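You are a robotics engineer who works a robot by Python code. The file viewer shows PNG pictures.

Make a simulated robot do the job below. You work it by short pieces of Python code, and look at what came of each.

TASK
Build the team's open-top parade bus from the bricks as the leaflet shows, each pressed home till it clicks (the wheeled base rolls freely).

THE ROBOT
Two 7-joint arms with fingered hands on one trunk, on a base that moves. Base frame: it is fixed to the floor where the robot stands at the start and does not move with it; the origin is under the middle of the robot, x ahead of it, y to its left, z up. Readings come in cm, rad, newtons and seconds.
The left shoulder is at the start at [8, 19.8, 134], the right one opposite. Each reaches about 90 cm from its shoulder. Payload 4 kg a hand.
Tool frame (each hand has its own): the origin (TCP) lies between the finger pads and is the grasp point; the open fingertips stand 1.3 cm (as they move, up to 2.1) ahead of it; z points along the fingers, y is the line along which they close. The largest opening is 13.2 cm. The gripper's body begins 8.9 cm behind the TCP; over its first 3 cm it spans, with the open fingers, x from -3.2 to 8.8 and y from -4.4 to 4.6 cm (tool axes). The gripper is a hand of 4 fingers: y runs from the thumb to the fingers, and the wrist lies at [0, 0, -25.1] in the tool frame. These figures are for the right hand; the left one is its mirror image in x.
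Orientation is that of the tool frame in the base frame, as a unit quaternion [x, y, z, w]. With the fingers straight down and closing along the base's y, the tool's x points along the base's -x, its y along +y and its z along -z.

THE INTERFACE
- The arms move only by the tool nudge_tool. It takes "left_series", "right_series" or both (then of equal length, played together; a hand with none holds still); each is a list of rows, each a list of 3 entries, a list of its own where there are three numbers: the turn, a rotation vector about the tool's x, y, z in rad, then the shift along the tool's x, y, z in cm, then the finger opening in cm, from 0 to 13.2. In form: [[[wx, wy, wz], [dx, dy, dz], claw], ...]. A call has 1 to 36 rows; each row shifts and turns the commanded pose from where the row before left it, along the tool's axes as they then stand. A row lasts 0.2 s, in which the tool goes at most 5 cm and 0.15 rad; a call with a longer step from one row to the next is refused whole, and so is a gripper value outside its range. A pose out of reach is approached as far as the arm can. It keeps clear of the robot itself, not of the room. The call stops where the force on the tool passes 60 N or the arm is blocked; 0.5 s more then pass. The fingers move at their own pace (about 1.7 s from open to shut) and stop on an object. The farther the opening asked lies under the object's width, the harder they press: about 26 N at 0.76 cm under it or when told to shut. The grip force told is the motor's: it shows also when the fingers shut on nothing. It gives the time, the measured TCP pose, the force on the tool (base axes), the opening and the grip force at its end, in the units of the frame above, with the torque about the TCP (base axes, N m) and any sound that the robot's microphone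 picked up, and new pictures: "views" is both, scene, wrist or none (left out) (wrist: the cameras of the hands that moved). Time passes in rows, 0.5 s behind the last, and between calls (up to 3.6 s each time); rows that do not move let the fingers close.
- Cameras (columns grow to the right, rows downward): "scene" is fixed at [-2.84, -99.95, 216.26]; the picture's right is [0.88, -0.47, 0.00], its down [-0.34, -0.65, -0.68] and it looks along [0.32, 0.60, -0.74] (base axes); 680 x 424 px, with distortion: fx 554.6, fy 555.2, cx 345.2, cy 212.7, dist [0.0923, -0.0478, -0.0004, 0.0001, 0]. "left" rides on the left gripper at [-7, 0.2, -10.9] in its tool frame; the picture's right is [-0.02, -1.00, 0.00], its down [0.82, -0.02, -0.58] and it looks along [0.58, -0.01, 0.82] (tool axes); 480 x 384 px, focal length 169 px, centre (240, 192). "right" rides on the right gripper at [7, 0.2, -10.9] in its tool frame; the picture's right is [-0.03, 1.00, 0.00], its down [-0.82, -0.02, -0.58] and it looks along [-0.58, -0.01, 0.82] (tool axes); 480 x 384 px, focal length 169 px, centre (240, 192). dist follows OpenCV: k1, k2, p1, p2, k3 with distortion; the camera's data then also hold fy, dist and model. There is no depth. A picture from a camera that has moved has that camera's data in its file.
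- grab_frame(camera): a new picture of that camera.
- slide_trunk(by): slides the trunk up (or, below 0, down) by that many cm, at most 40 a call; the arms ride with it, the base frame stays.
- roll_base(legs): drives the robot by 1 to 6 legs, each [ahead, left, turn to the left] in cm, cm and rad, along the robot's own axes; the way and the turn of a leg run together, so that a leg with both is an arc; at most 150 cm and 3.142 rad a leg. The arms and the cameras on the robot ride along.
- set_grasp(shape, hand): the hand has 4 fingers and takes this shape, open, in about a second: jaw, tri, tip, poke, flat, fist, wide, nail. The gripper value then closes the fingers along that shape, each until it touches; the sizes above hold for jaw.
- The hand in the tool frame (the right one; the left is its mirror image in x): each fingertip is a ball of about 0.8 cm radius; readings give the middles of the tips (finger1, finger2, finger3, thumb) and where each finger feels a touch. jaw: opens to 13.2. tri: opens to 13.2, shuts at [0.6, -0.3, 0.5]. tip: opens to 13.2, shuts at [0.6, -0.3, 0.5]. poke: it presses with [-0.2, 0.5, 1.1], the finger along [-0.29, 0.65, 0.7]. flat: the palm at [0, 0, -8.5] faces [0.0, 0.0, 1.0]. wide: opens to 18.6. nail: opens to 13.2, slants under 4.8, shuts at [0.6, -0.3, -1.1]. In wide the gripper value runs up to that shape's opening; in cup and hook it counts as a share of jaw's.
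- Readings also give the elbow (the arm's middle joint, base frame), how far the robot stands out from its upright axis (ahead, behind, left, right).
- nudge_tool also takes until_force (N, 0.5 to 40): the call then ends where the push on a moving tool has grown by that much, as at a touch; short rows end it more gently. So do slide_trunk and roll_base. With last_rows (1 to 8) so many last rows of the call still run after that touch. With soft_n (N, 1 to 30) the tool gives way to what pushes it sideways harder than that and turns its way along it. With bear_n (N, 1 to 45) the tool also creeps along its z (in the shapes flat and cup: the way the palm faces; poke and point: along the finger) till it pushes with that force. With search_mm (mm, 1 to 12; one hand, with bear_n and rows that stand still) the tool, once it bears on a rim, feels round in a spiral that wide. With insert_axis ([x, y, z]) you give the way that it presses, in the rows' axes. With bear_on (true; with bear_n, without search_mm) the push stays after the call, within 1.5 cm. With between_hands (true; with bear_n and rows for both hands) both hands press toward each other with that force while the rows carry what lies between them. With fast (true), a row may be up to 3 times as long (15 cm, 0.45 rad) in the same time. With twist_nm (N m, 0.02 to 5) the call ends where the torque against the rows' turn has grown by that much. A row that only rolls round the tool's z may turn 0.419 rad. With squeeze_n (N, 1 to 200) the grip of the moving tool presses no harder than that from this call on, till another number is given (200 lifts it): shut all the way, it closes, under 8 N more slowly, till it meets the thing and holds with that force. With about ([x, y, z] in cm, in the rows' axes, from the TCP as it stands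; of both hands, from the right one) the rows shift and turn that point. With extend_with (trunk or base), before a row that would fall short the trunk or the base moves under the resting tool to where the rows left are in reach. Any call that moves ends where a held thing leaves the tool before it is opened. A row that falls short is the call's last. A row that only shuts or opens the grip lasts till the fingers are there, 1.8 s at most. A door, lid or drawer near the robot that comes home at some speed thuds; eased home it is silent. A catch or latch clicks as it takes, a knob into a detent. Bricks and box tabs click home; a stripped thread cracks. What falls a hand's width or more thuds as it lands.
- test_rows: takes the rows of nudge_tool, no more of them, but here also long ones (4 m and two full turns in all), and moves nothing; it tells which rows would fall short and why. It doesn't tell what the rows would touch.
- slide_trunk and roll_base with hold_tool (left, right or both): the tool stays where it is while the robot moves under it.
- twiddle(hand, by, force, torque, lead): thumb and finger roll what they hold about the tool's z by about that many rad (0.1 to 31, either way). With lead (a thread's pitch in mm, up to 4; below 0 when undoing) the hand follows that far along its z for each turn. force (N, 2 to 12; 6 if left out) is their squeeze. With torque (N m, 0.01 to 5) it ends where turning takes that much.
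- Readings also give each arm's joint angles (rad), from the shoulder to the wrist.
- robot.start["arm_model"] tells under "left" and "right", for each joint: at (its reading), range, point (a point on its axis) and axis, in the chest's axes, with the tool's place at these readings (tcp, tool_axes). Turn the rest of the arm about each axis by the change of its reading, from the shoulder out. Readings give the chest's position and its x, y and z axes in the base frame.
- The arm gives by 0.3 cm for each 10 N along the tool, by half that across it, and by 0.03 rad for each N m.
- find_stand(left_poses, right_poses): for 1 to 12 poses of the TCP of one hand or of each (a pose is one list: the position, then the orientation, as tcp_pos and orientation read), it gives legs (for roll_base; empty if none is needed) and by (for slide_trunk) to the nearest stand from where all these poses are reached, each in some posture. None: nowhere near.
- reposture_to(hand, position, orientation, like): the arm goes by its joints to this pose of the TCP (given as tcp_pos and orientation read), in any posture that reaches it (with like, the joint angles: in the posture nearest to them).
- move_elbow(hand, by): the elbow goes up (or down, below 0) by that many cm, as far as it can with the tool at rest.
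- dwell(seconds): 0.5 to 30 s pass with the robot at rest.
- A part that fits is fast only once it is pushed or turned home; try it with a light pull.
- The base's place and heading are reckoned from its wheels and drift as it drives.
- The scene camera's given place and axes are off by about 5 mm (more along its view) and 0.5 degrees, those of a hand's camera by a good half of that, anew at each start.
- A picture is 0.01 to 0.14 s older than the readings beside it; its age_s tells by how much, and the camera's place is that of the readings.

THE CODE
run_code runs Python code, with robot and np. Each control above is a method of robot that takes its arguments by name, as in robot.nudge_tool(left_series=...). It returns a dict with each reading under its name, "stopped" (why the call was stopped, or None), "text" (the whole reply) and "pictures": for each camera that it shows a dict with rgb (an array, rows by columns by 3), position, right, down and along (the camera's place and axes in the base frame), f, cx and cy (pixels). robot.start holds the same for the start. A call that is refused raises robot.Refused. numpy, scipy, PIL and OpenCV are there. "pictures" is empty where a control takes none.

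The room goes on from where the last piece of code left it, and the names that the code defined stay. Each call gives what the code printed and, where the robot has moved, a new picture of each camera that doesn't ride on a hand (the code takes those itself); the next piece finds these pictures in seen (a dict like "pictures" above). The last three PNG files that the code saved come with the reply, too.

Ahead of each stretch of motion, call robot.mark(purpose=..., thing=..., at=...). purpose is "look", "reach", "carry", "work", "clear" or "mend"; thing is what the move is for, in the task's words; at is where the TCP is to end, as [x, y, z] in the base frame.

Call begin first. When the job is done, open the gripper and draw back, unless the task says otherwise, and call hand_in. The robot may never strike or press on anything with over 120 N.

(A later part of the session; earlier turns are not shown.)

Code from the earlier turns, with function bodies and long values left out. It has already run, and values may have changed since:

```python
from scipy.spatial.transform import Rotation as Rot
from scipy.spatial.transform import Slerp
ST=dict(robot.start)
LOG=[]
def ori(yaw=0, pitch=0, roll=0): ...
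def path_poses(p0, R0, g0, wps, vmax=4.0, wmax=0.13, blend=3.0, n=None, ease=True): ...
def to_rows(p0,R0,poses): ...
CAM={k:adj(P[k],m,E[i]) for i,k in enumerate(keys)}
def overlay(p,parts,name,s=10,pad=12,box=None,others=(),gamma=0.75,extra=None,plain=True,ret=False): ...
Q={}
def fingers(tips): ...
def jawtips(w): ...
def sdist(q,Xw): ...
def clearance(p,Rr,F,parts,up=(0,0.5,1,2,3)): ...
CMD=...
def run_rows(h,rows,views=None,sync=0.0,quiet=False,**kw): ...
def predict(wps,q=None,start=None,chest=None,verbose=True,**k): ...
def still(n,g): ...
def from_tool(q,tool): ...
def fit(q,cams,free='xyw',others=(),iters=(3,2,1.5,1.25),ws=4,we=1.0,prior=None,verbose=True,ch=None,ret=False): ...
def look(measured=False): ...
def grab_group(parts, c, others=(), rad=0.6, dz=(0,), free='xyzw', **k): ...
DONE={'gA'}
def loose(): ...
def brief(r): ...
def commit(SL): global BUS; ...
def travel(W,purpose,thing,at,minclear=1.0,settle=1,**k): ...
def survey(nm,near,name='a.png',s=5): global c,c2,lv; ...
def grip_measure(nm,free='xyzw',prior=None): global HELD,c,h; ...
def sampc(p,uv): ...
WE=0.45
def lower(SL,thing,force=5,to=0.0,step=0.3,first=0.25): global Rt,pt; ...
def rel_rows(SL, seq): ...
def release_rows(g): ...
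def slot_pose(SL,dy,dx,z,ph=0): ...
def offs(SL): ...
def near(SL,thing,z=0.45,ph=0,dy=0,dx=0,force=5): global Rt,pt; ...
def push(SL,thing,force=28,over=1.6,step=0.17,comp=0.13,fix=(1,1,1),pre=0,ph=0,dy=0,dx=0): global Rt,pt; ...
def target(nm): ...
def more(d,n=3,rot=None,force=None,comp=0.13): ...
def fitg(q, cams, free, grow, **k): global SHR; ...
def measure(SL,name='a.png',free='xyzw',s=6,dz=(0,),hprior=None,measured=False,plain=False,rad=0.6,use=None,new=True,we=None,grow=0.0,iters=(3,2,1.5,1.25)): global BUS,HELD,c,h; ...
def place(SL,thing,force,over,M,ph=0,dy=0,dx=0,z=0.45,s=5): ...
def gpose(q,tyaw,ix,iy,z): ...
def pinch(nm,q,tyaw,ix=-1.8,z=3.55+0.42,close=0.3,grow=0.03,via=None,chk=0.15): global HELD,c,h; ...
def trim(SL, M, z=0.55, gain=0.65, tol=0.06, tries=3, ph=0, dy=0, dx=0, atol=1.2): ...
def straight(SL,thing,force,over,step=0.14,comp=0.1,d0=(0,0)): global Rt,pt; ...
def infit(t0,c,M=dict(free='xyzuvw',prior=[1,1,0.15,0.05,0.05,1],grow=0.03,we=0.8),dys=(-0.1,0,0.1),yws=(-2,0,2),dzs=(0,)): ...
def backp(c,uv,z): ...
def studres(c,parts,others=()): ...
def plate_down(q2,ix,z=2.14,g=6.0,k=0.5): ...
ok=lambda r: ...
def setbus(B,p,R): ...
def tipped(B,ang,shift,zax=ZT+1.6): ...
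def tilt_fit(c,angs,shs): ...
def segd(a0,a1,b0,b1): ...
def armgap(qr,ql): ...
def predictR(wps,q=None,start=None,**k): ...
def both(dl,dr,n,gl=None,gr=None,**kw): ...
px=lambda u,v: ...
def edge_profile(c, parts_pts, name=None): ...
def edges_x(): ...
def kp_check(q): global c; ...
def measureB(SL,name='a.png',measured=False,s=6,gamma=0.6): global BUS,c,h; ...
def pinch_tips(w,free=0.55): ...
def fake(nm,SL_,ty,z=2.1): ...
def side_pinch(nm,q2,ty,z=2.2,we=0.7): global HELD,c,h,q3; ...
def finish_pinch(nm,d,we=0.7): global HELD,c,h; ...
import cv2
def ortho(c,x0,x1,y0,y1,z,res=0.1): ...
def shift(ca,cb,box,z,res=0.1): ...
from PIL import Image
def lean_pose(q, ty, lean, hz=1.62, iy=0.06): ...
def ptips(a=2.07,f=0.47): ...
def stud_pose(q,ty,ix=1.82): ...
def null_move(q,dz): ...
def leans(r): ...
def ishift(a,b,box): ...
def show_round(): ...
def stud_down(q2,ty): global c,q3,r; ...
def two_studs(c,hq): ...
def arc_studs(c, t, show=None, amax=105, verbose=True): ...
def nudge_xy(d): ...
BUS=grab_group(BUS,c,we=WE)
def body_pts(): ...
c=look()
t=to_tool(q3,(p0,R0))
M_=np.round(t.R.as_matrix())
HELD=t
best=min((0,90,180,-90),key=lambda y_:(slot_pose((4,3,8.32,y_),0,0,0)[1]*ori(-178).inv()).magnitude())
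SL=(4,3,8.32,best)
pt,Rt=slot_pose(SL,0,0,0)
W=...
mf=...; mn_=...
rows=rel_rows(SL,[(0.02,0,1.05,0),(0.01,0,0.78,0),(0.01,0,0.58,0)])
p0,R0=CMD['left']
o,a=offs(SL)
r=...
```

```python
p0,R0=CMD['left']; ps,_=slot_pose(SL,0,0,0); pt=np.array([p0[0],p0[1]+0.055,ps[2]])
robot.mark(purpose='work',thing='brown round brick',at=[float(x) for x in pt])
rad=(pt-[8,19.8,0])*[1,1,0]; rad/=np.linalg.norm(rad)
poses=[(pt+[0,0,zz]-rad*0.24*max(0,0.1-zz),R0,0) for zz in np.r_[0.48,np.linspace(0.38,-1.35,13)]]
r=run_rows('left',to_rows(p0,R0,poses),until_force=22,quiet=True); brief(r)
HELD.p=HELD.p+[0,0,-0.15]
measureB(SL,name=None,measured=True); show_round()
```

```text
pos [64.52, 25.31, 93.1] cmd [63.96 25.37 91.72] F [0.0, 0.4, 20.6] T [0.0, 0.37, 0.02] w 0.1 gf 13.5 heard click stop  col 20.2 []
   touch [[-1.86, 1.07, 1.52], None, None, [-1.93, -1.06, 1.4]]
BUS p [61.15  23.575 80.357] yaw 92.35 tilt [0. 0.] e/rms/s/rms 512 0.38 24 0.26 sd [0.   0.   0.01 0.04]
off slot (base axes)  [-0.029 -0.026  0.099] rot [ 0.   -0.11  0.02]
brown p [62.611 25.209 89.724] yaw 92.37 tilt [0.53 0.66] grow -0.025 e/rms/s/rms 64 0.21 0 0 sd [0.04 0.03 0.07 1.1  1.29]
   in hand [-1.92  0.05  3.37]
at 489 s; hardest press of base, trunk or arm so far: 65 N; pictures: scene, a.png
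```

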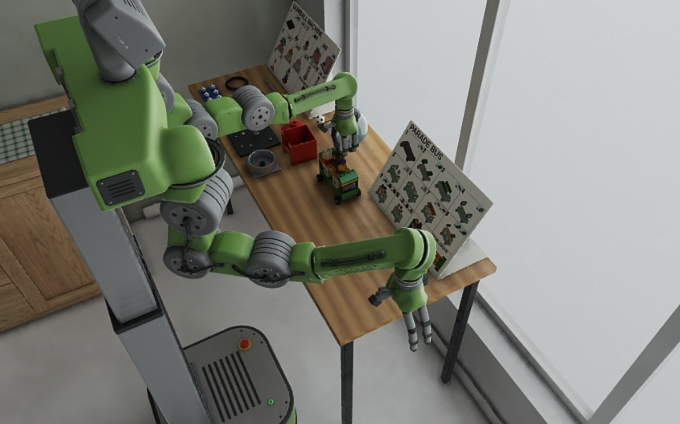

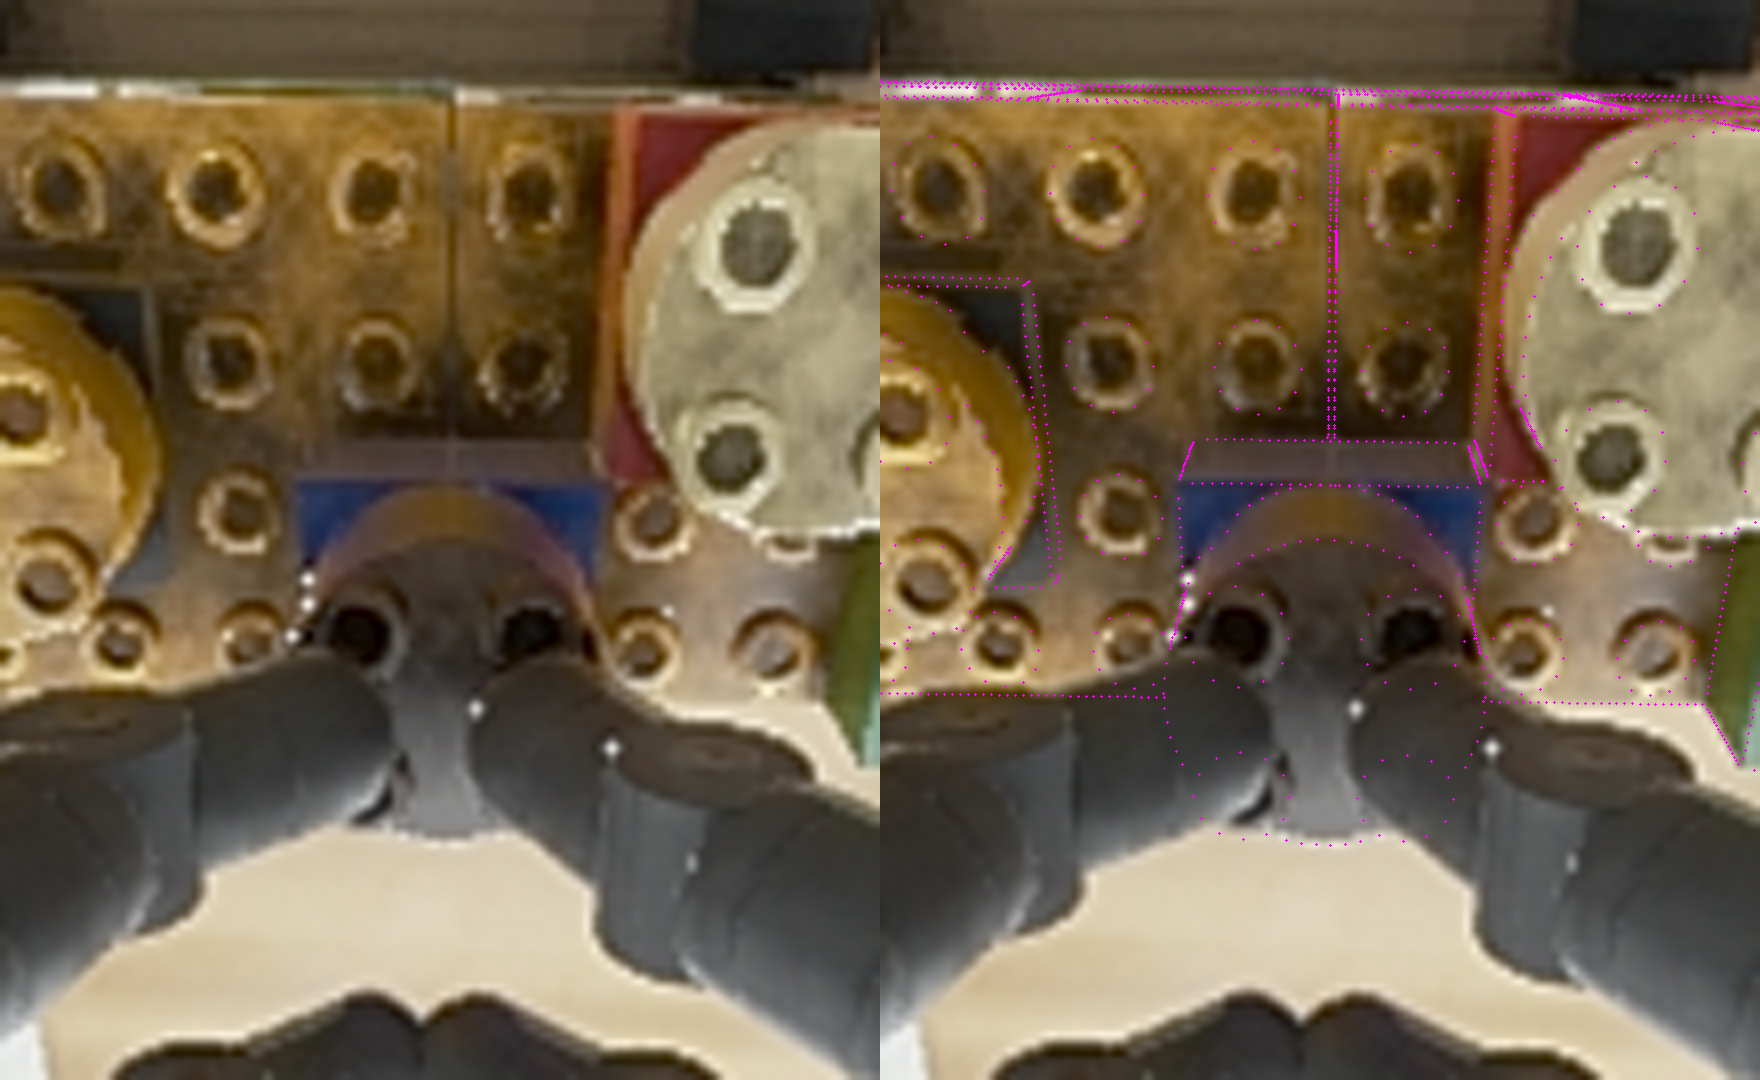

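```python
commit(SL)
end=np.array([49.,23.,99.])
robot.mark(purpose='clear',thing='brown round brick',at=[float(x) for x in end])
p0,R0=CMD['left']; p1=np.array([64.33,25.36,93.02])
rows=to_rows(p0,R0,[(p0+(p1-p0)*s_,R0,0) for s_ in (0.5,1)])+still(1,2.8)
r=run_rows('left',rows,quiet=True,squeeze_n=200); brief(r)
c=look(True); BUS=grab_group(BUS,c,we=WE); studres(c,BUS[-1:]); overlay(c,BUS[-1:],'b.png',s=7,gamma=0.6,pad=35)
qq=fit(BUS[-1],[c],'xyzw'); print((qq.p-BUS[-1].p).round(2))
p0,R0=CMD['left']
W=[(p0+[0,0,3.2],R0),(np.array([59,24.5,98.5]),R0),(end,R0)]
q_,mn=predict(W,vmax=3.0,blend=2.0); assert mn>3 and q_[1]>-0.55
r=travel(W,'clear','parade bus',end,grip=(13.2,3),vmax=3.0,blend=2.0,minclear=3); print(leans(r))
c=look(); Image.fromarray(c['rgb']).resize((1440,1152),Image.LANCZOS).save('a.png')
```

```text
pos [64.44, 25.25, 93.04] cmd [64.33 25.36 93.02] F [0.3, -0.7, 0.1] T [0.03, -0.01, 0.0] w 2.85 gf 0.1 heard None stop  col 19.9 []
BUS p [61.016 23.792 80.277] yaw 92.34 tilt [0. 0.] e/rms/s/rms 539 0.36 26 0.24 sd [0.   0.   0.01 0.05]
brown i 4.5 j 3.5 dx,dy [0.052 0.   ] w 0.71
brown i 4.5 j 2.5 dx,dy [ 0.008 -0.012] w 0.95
brown i 3.5 j 2.5 dx,dy [-0.013 -0.008] w 0.96
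brown p [62.528 25.452 89.59 ] yaw 92.99 tilt [0. 0.] grow -0.015 e/rms/s/rms 76 0.39 3 0.14 sd [0.04 0.01 0.12 0.61]
[-0.02 -0.    0.03]
q [ 0.08 -0.4   1.63  0.57  0.81 -2.25 -0.81] min column clearance 4.3 err 0.000 max dq 0.17
q [ 0.08 -0.4   1.63  0.57  0.81 -2.25 -0.81] min column clearance 4.3 err 0.000 max dq 0.17
pos [49.05, 23.01, 98.89] cmd [49.02 23.   98.97] F [-0.4, -0.4, 0.9] T [0.01, 0.03, 0.0] w 13.0 gf 0.1 heard None stop  col 4.4 []
[]
at 493 s; hardest press of base, trunk or arm so far: 65 N; pictures: scene, b.png, a.png
```

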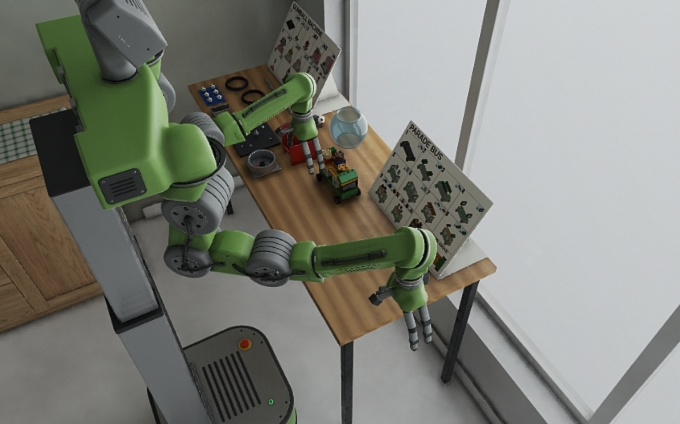

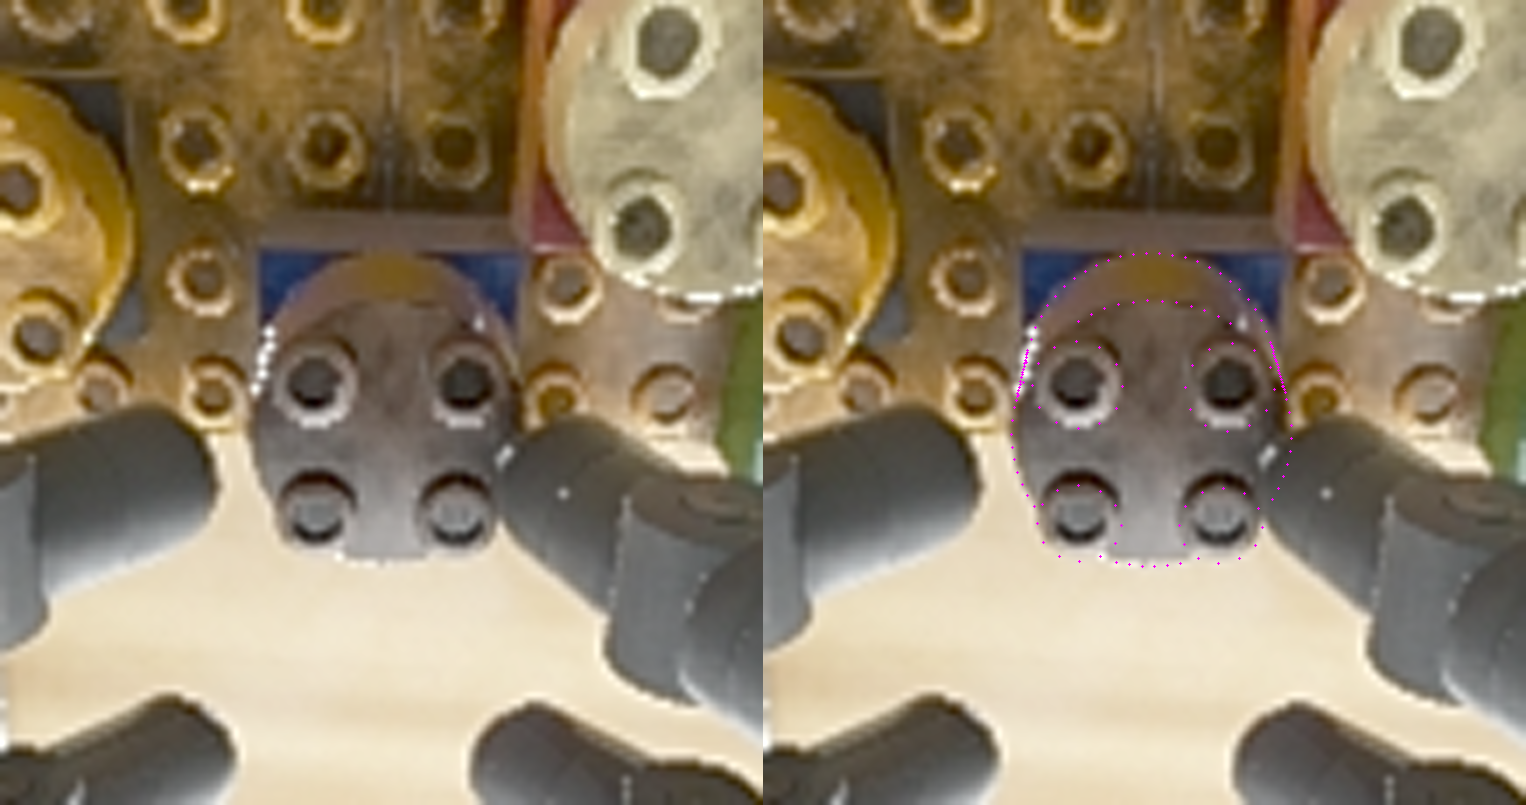

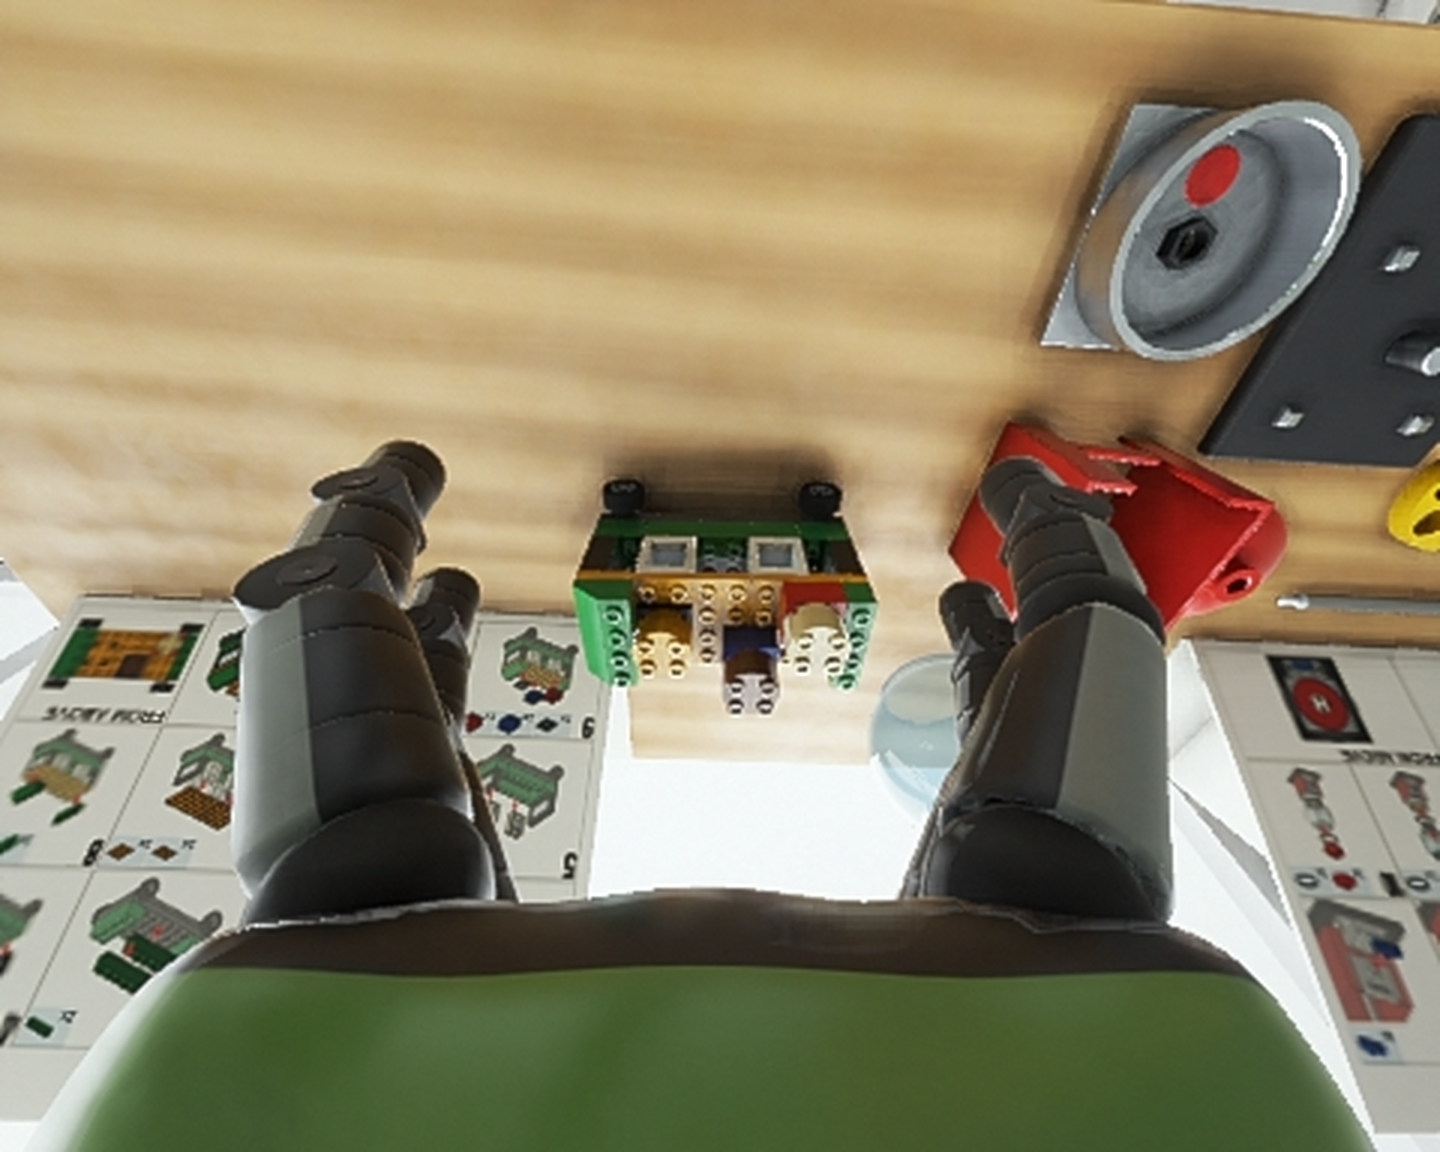

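```python
BUS=grab_group(BUS,c,we=WE); overlay(c,BUS,'a.png',s=7,pad=14,gamma=0.7)
s0=robot.start['pictures']['scene']['rgb']; s1=robot.grab_frame(camera='scene')['pictures']['scene']['rgb']
Image.fromarray(np.hstack([s0[0:380,170:510],s1[0:380,170:510]])).resize((2040,1140),Image.LANCZOS).save('s.png')
print([k for k in CAM if not k.startswith('c')],sorted(DONE),[q.name for q in loose()])
ims=[]
for k in [k for k in CAM if k.startswith('L')][:5]: ims.append(cv2.resize(np.ascontiguousarray(CAM[k]['rgb']),(640,512),interpolation=cv2.INTER_CUBIC))
while len(ims)<6: ims.append(np.zeros_like(ims[0]))
Image.fromarray(np.vstack([np.hstack(ims[:3]),np.hstack(ims[3:6])])).save('b.png')
```

```text
BUS p [60.978 23.842 80.29 ] yaw 92.35 tilt [0. 0.] e/rms/s/rms 790 0.28 30 0.1 sd [0.03 0.01 0.03 0.12]
['L0', 'L1', 'T1', 'T2', 'T3', 'R0', 'S0'] ['blue', 'brown', 'gA', 'gB', 'kA', 'kB', 'kp', 'l4', 'l6A', 'l6B', 'oran', 'p4', 'p6', 'red', 'slope', 'tan', 'wA', 'wB', 'wC', 'wD'] []
at 493 s; hardest press of base, trunk or arm so far: 65 N; pictures: a.png, b.png
```

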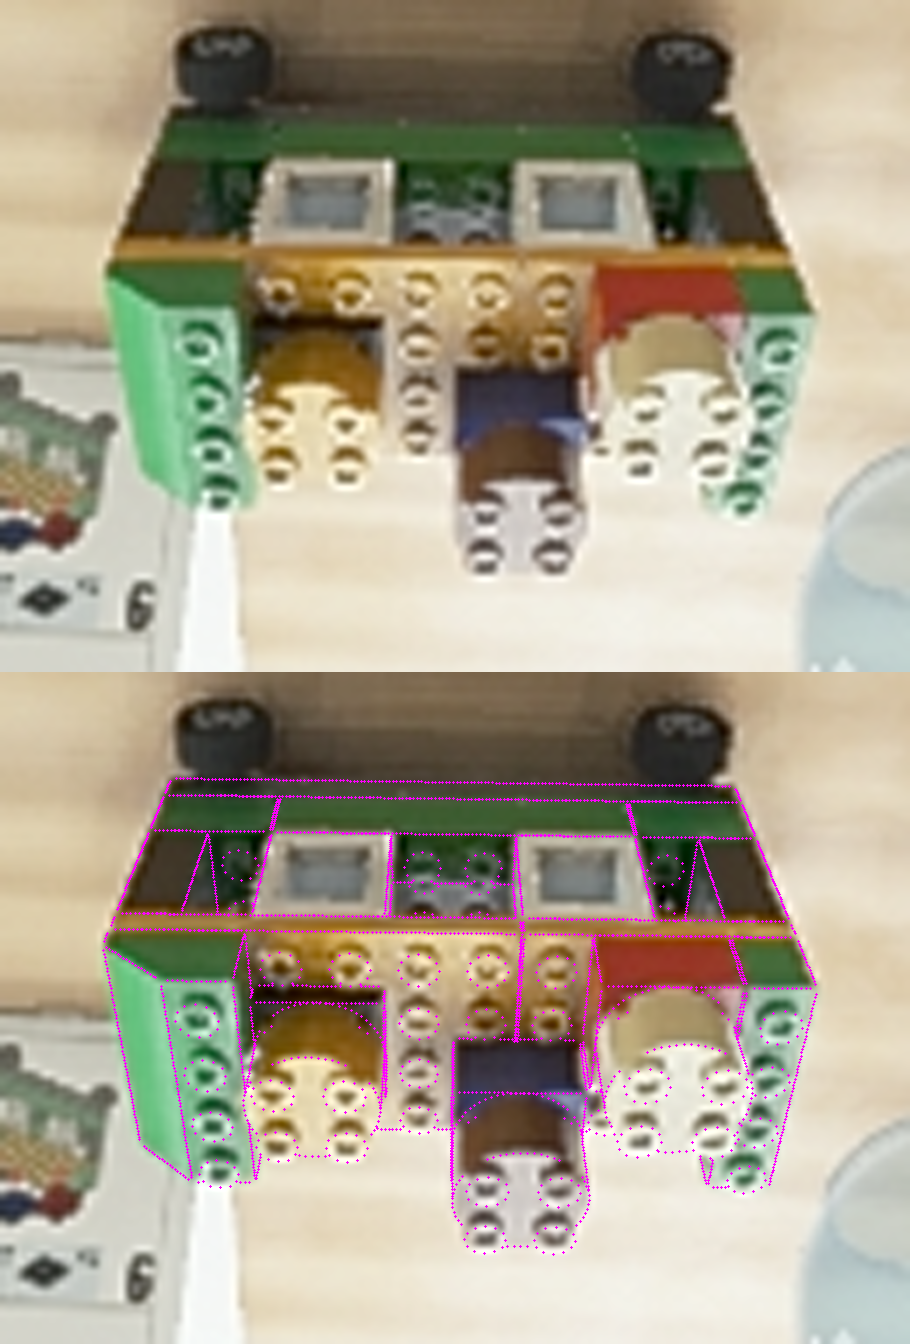

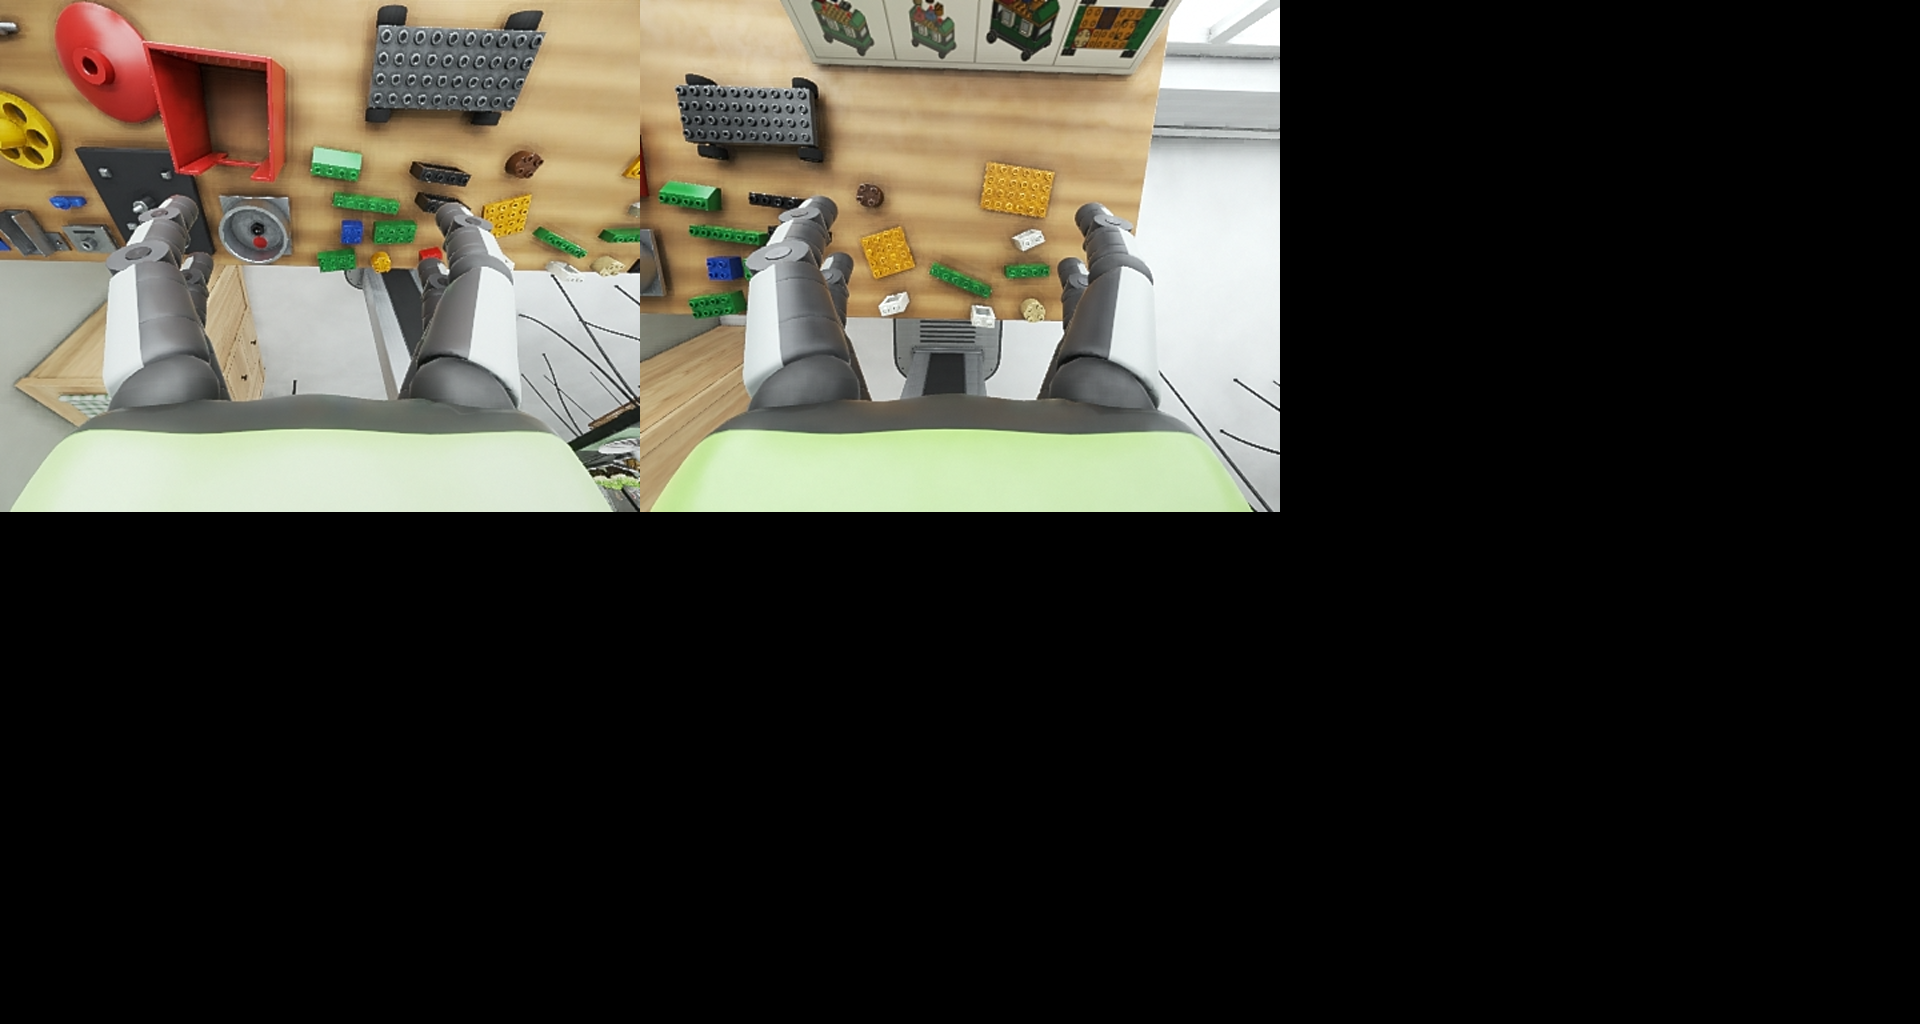

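```python
Image.fromarray(np.hstack([cv2.resize(np.ascontiguousarray(CAM[k]['rgb']),(960,768),interpolation=cv2.INTER_CUBIC) for k in ('T2','T3')])).save('b.png')
Image.fromarray(np.hstack([s0[0:380,170:510],s1[0:380,170:510]])).resize((1900,1062),Image.LANCZOS).save('a.png')
print('base at start',Q['base'].p if 'base' in Q else None,Q['base'].yaw if 'base' in Q else None,'now',BUS[0].p,BUS[0].yaw)
print([(x['t'],x['heard']) for x in LOG if x.get('heard')])
print([(x['t'],l) for x in LOG for l in x['text'].split('\n') if 'leant' in l])
```

```text
base at start None None now [60.9775635  23.84221663 80.28986956] 92.34681136956979
[(32.8, 'click'), (48.5, 'click'), (68.0, 'click'), (86.5, 'click'), (100.2, 'click'), (118.3, 'click'), (149.0, 'click'), (175.0, 'click'), (199.1, 'click'), (224.0, 'click'), (274.4, 'click'), (306.8, 'click'), (337.8, 'click'), (365.9, 'click'), (387.0, 'click'), (406.3, 'click'), (423.7, 'click'), (452.0, 'click'), (471.7, 'click'), (488.5, 'click')]
[(12.7, 'the left upper arm leant on something, up to 68 N'), (13.8, 'the left upper arm leant on something, up to 43 N'), (15.3, 'the left upper arm leant on something, up to 47 N'), (436.0, 'the left upper arm leant on something, up to 13 N')]
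at 493 s; hardest press of base, trunk or arm so far: 65 N; pictures: b.png, a.png
```

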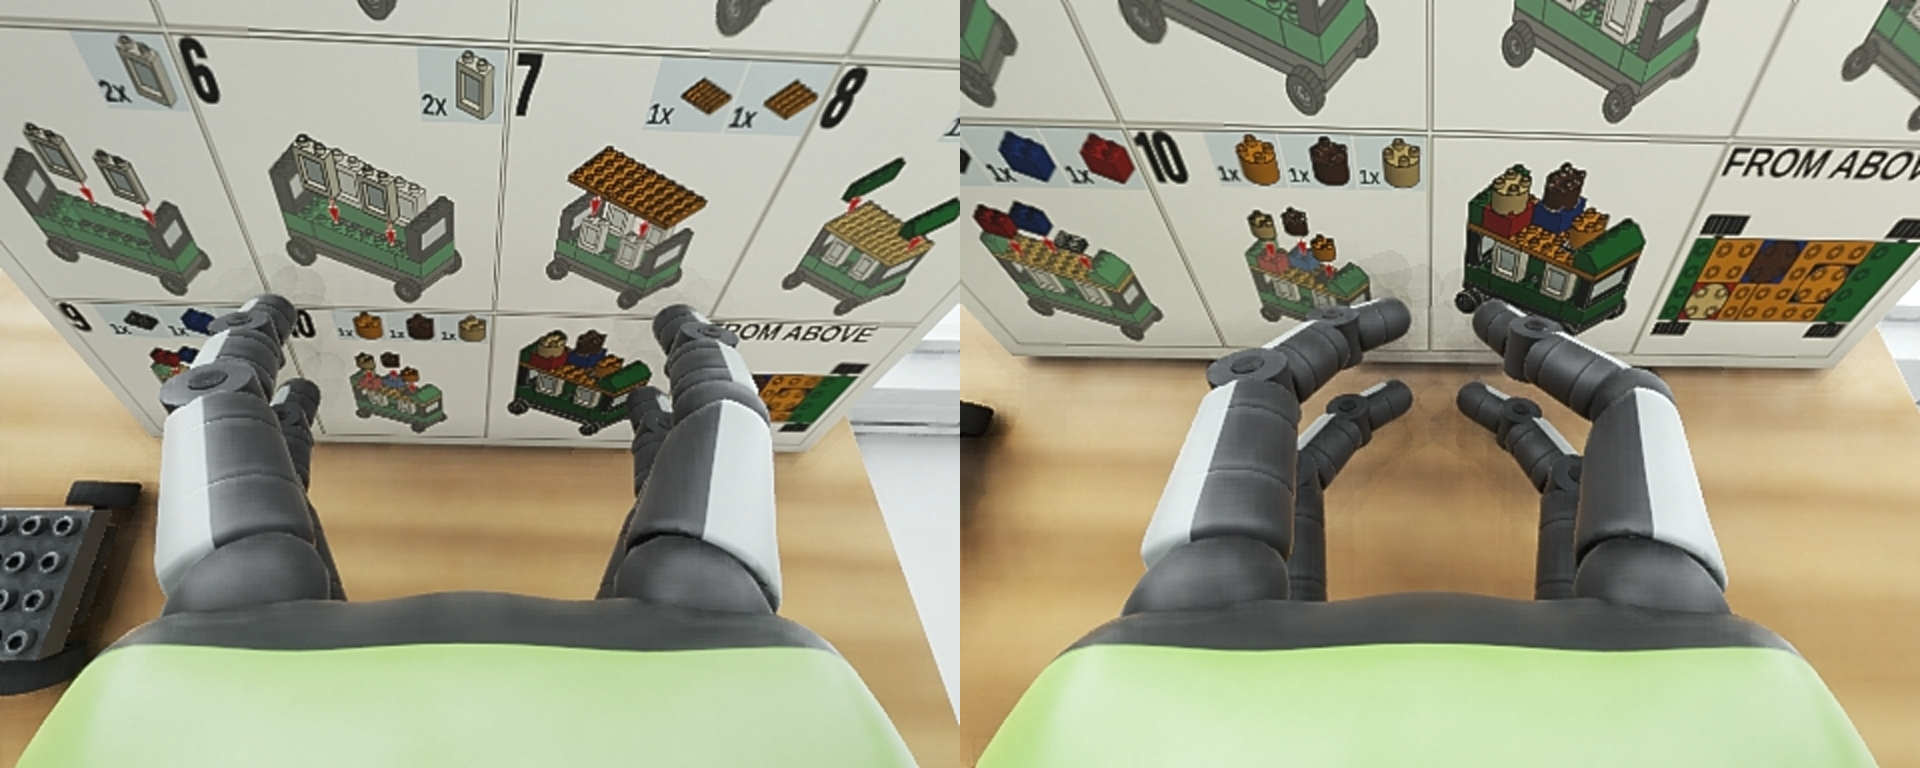

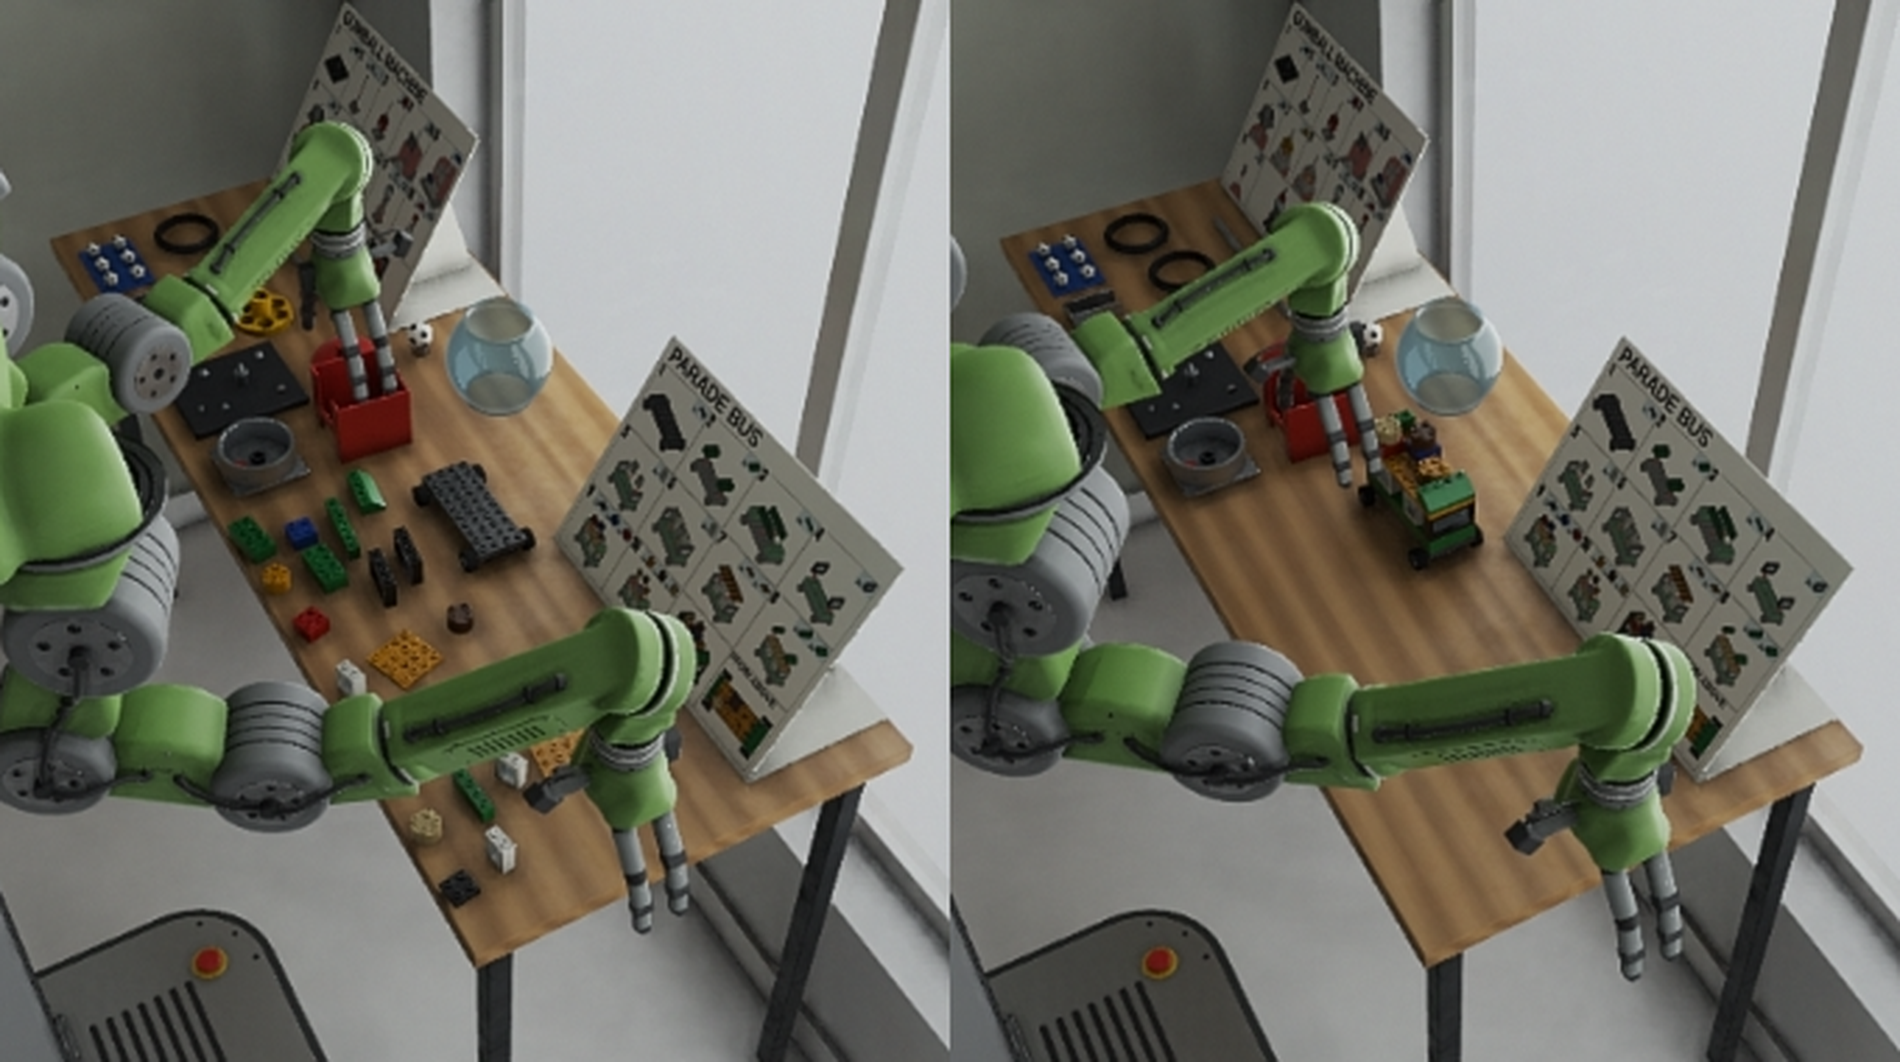

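Request:
hand_in()

```text
Handed in.
```

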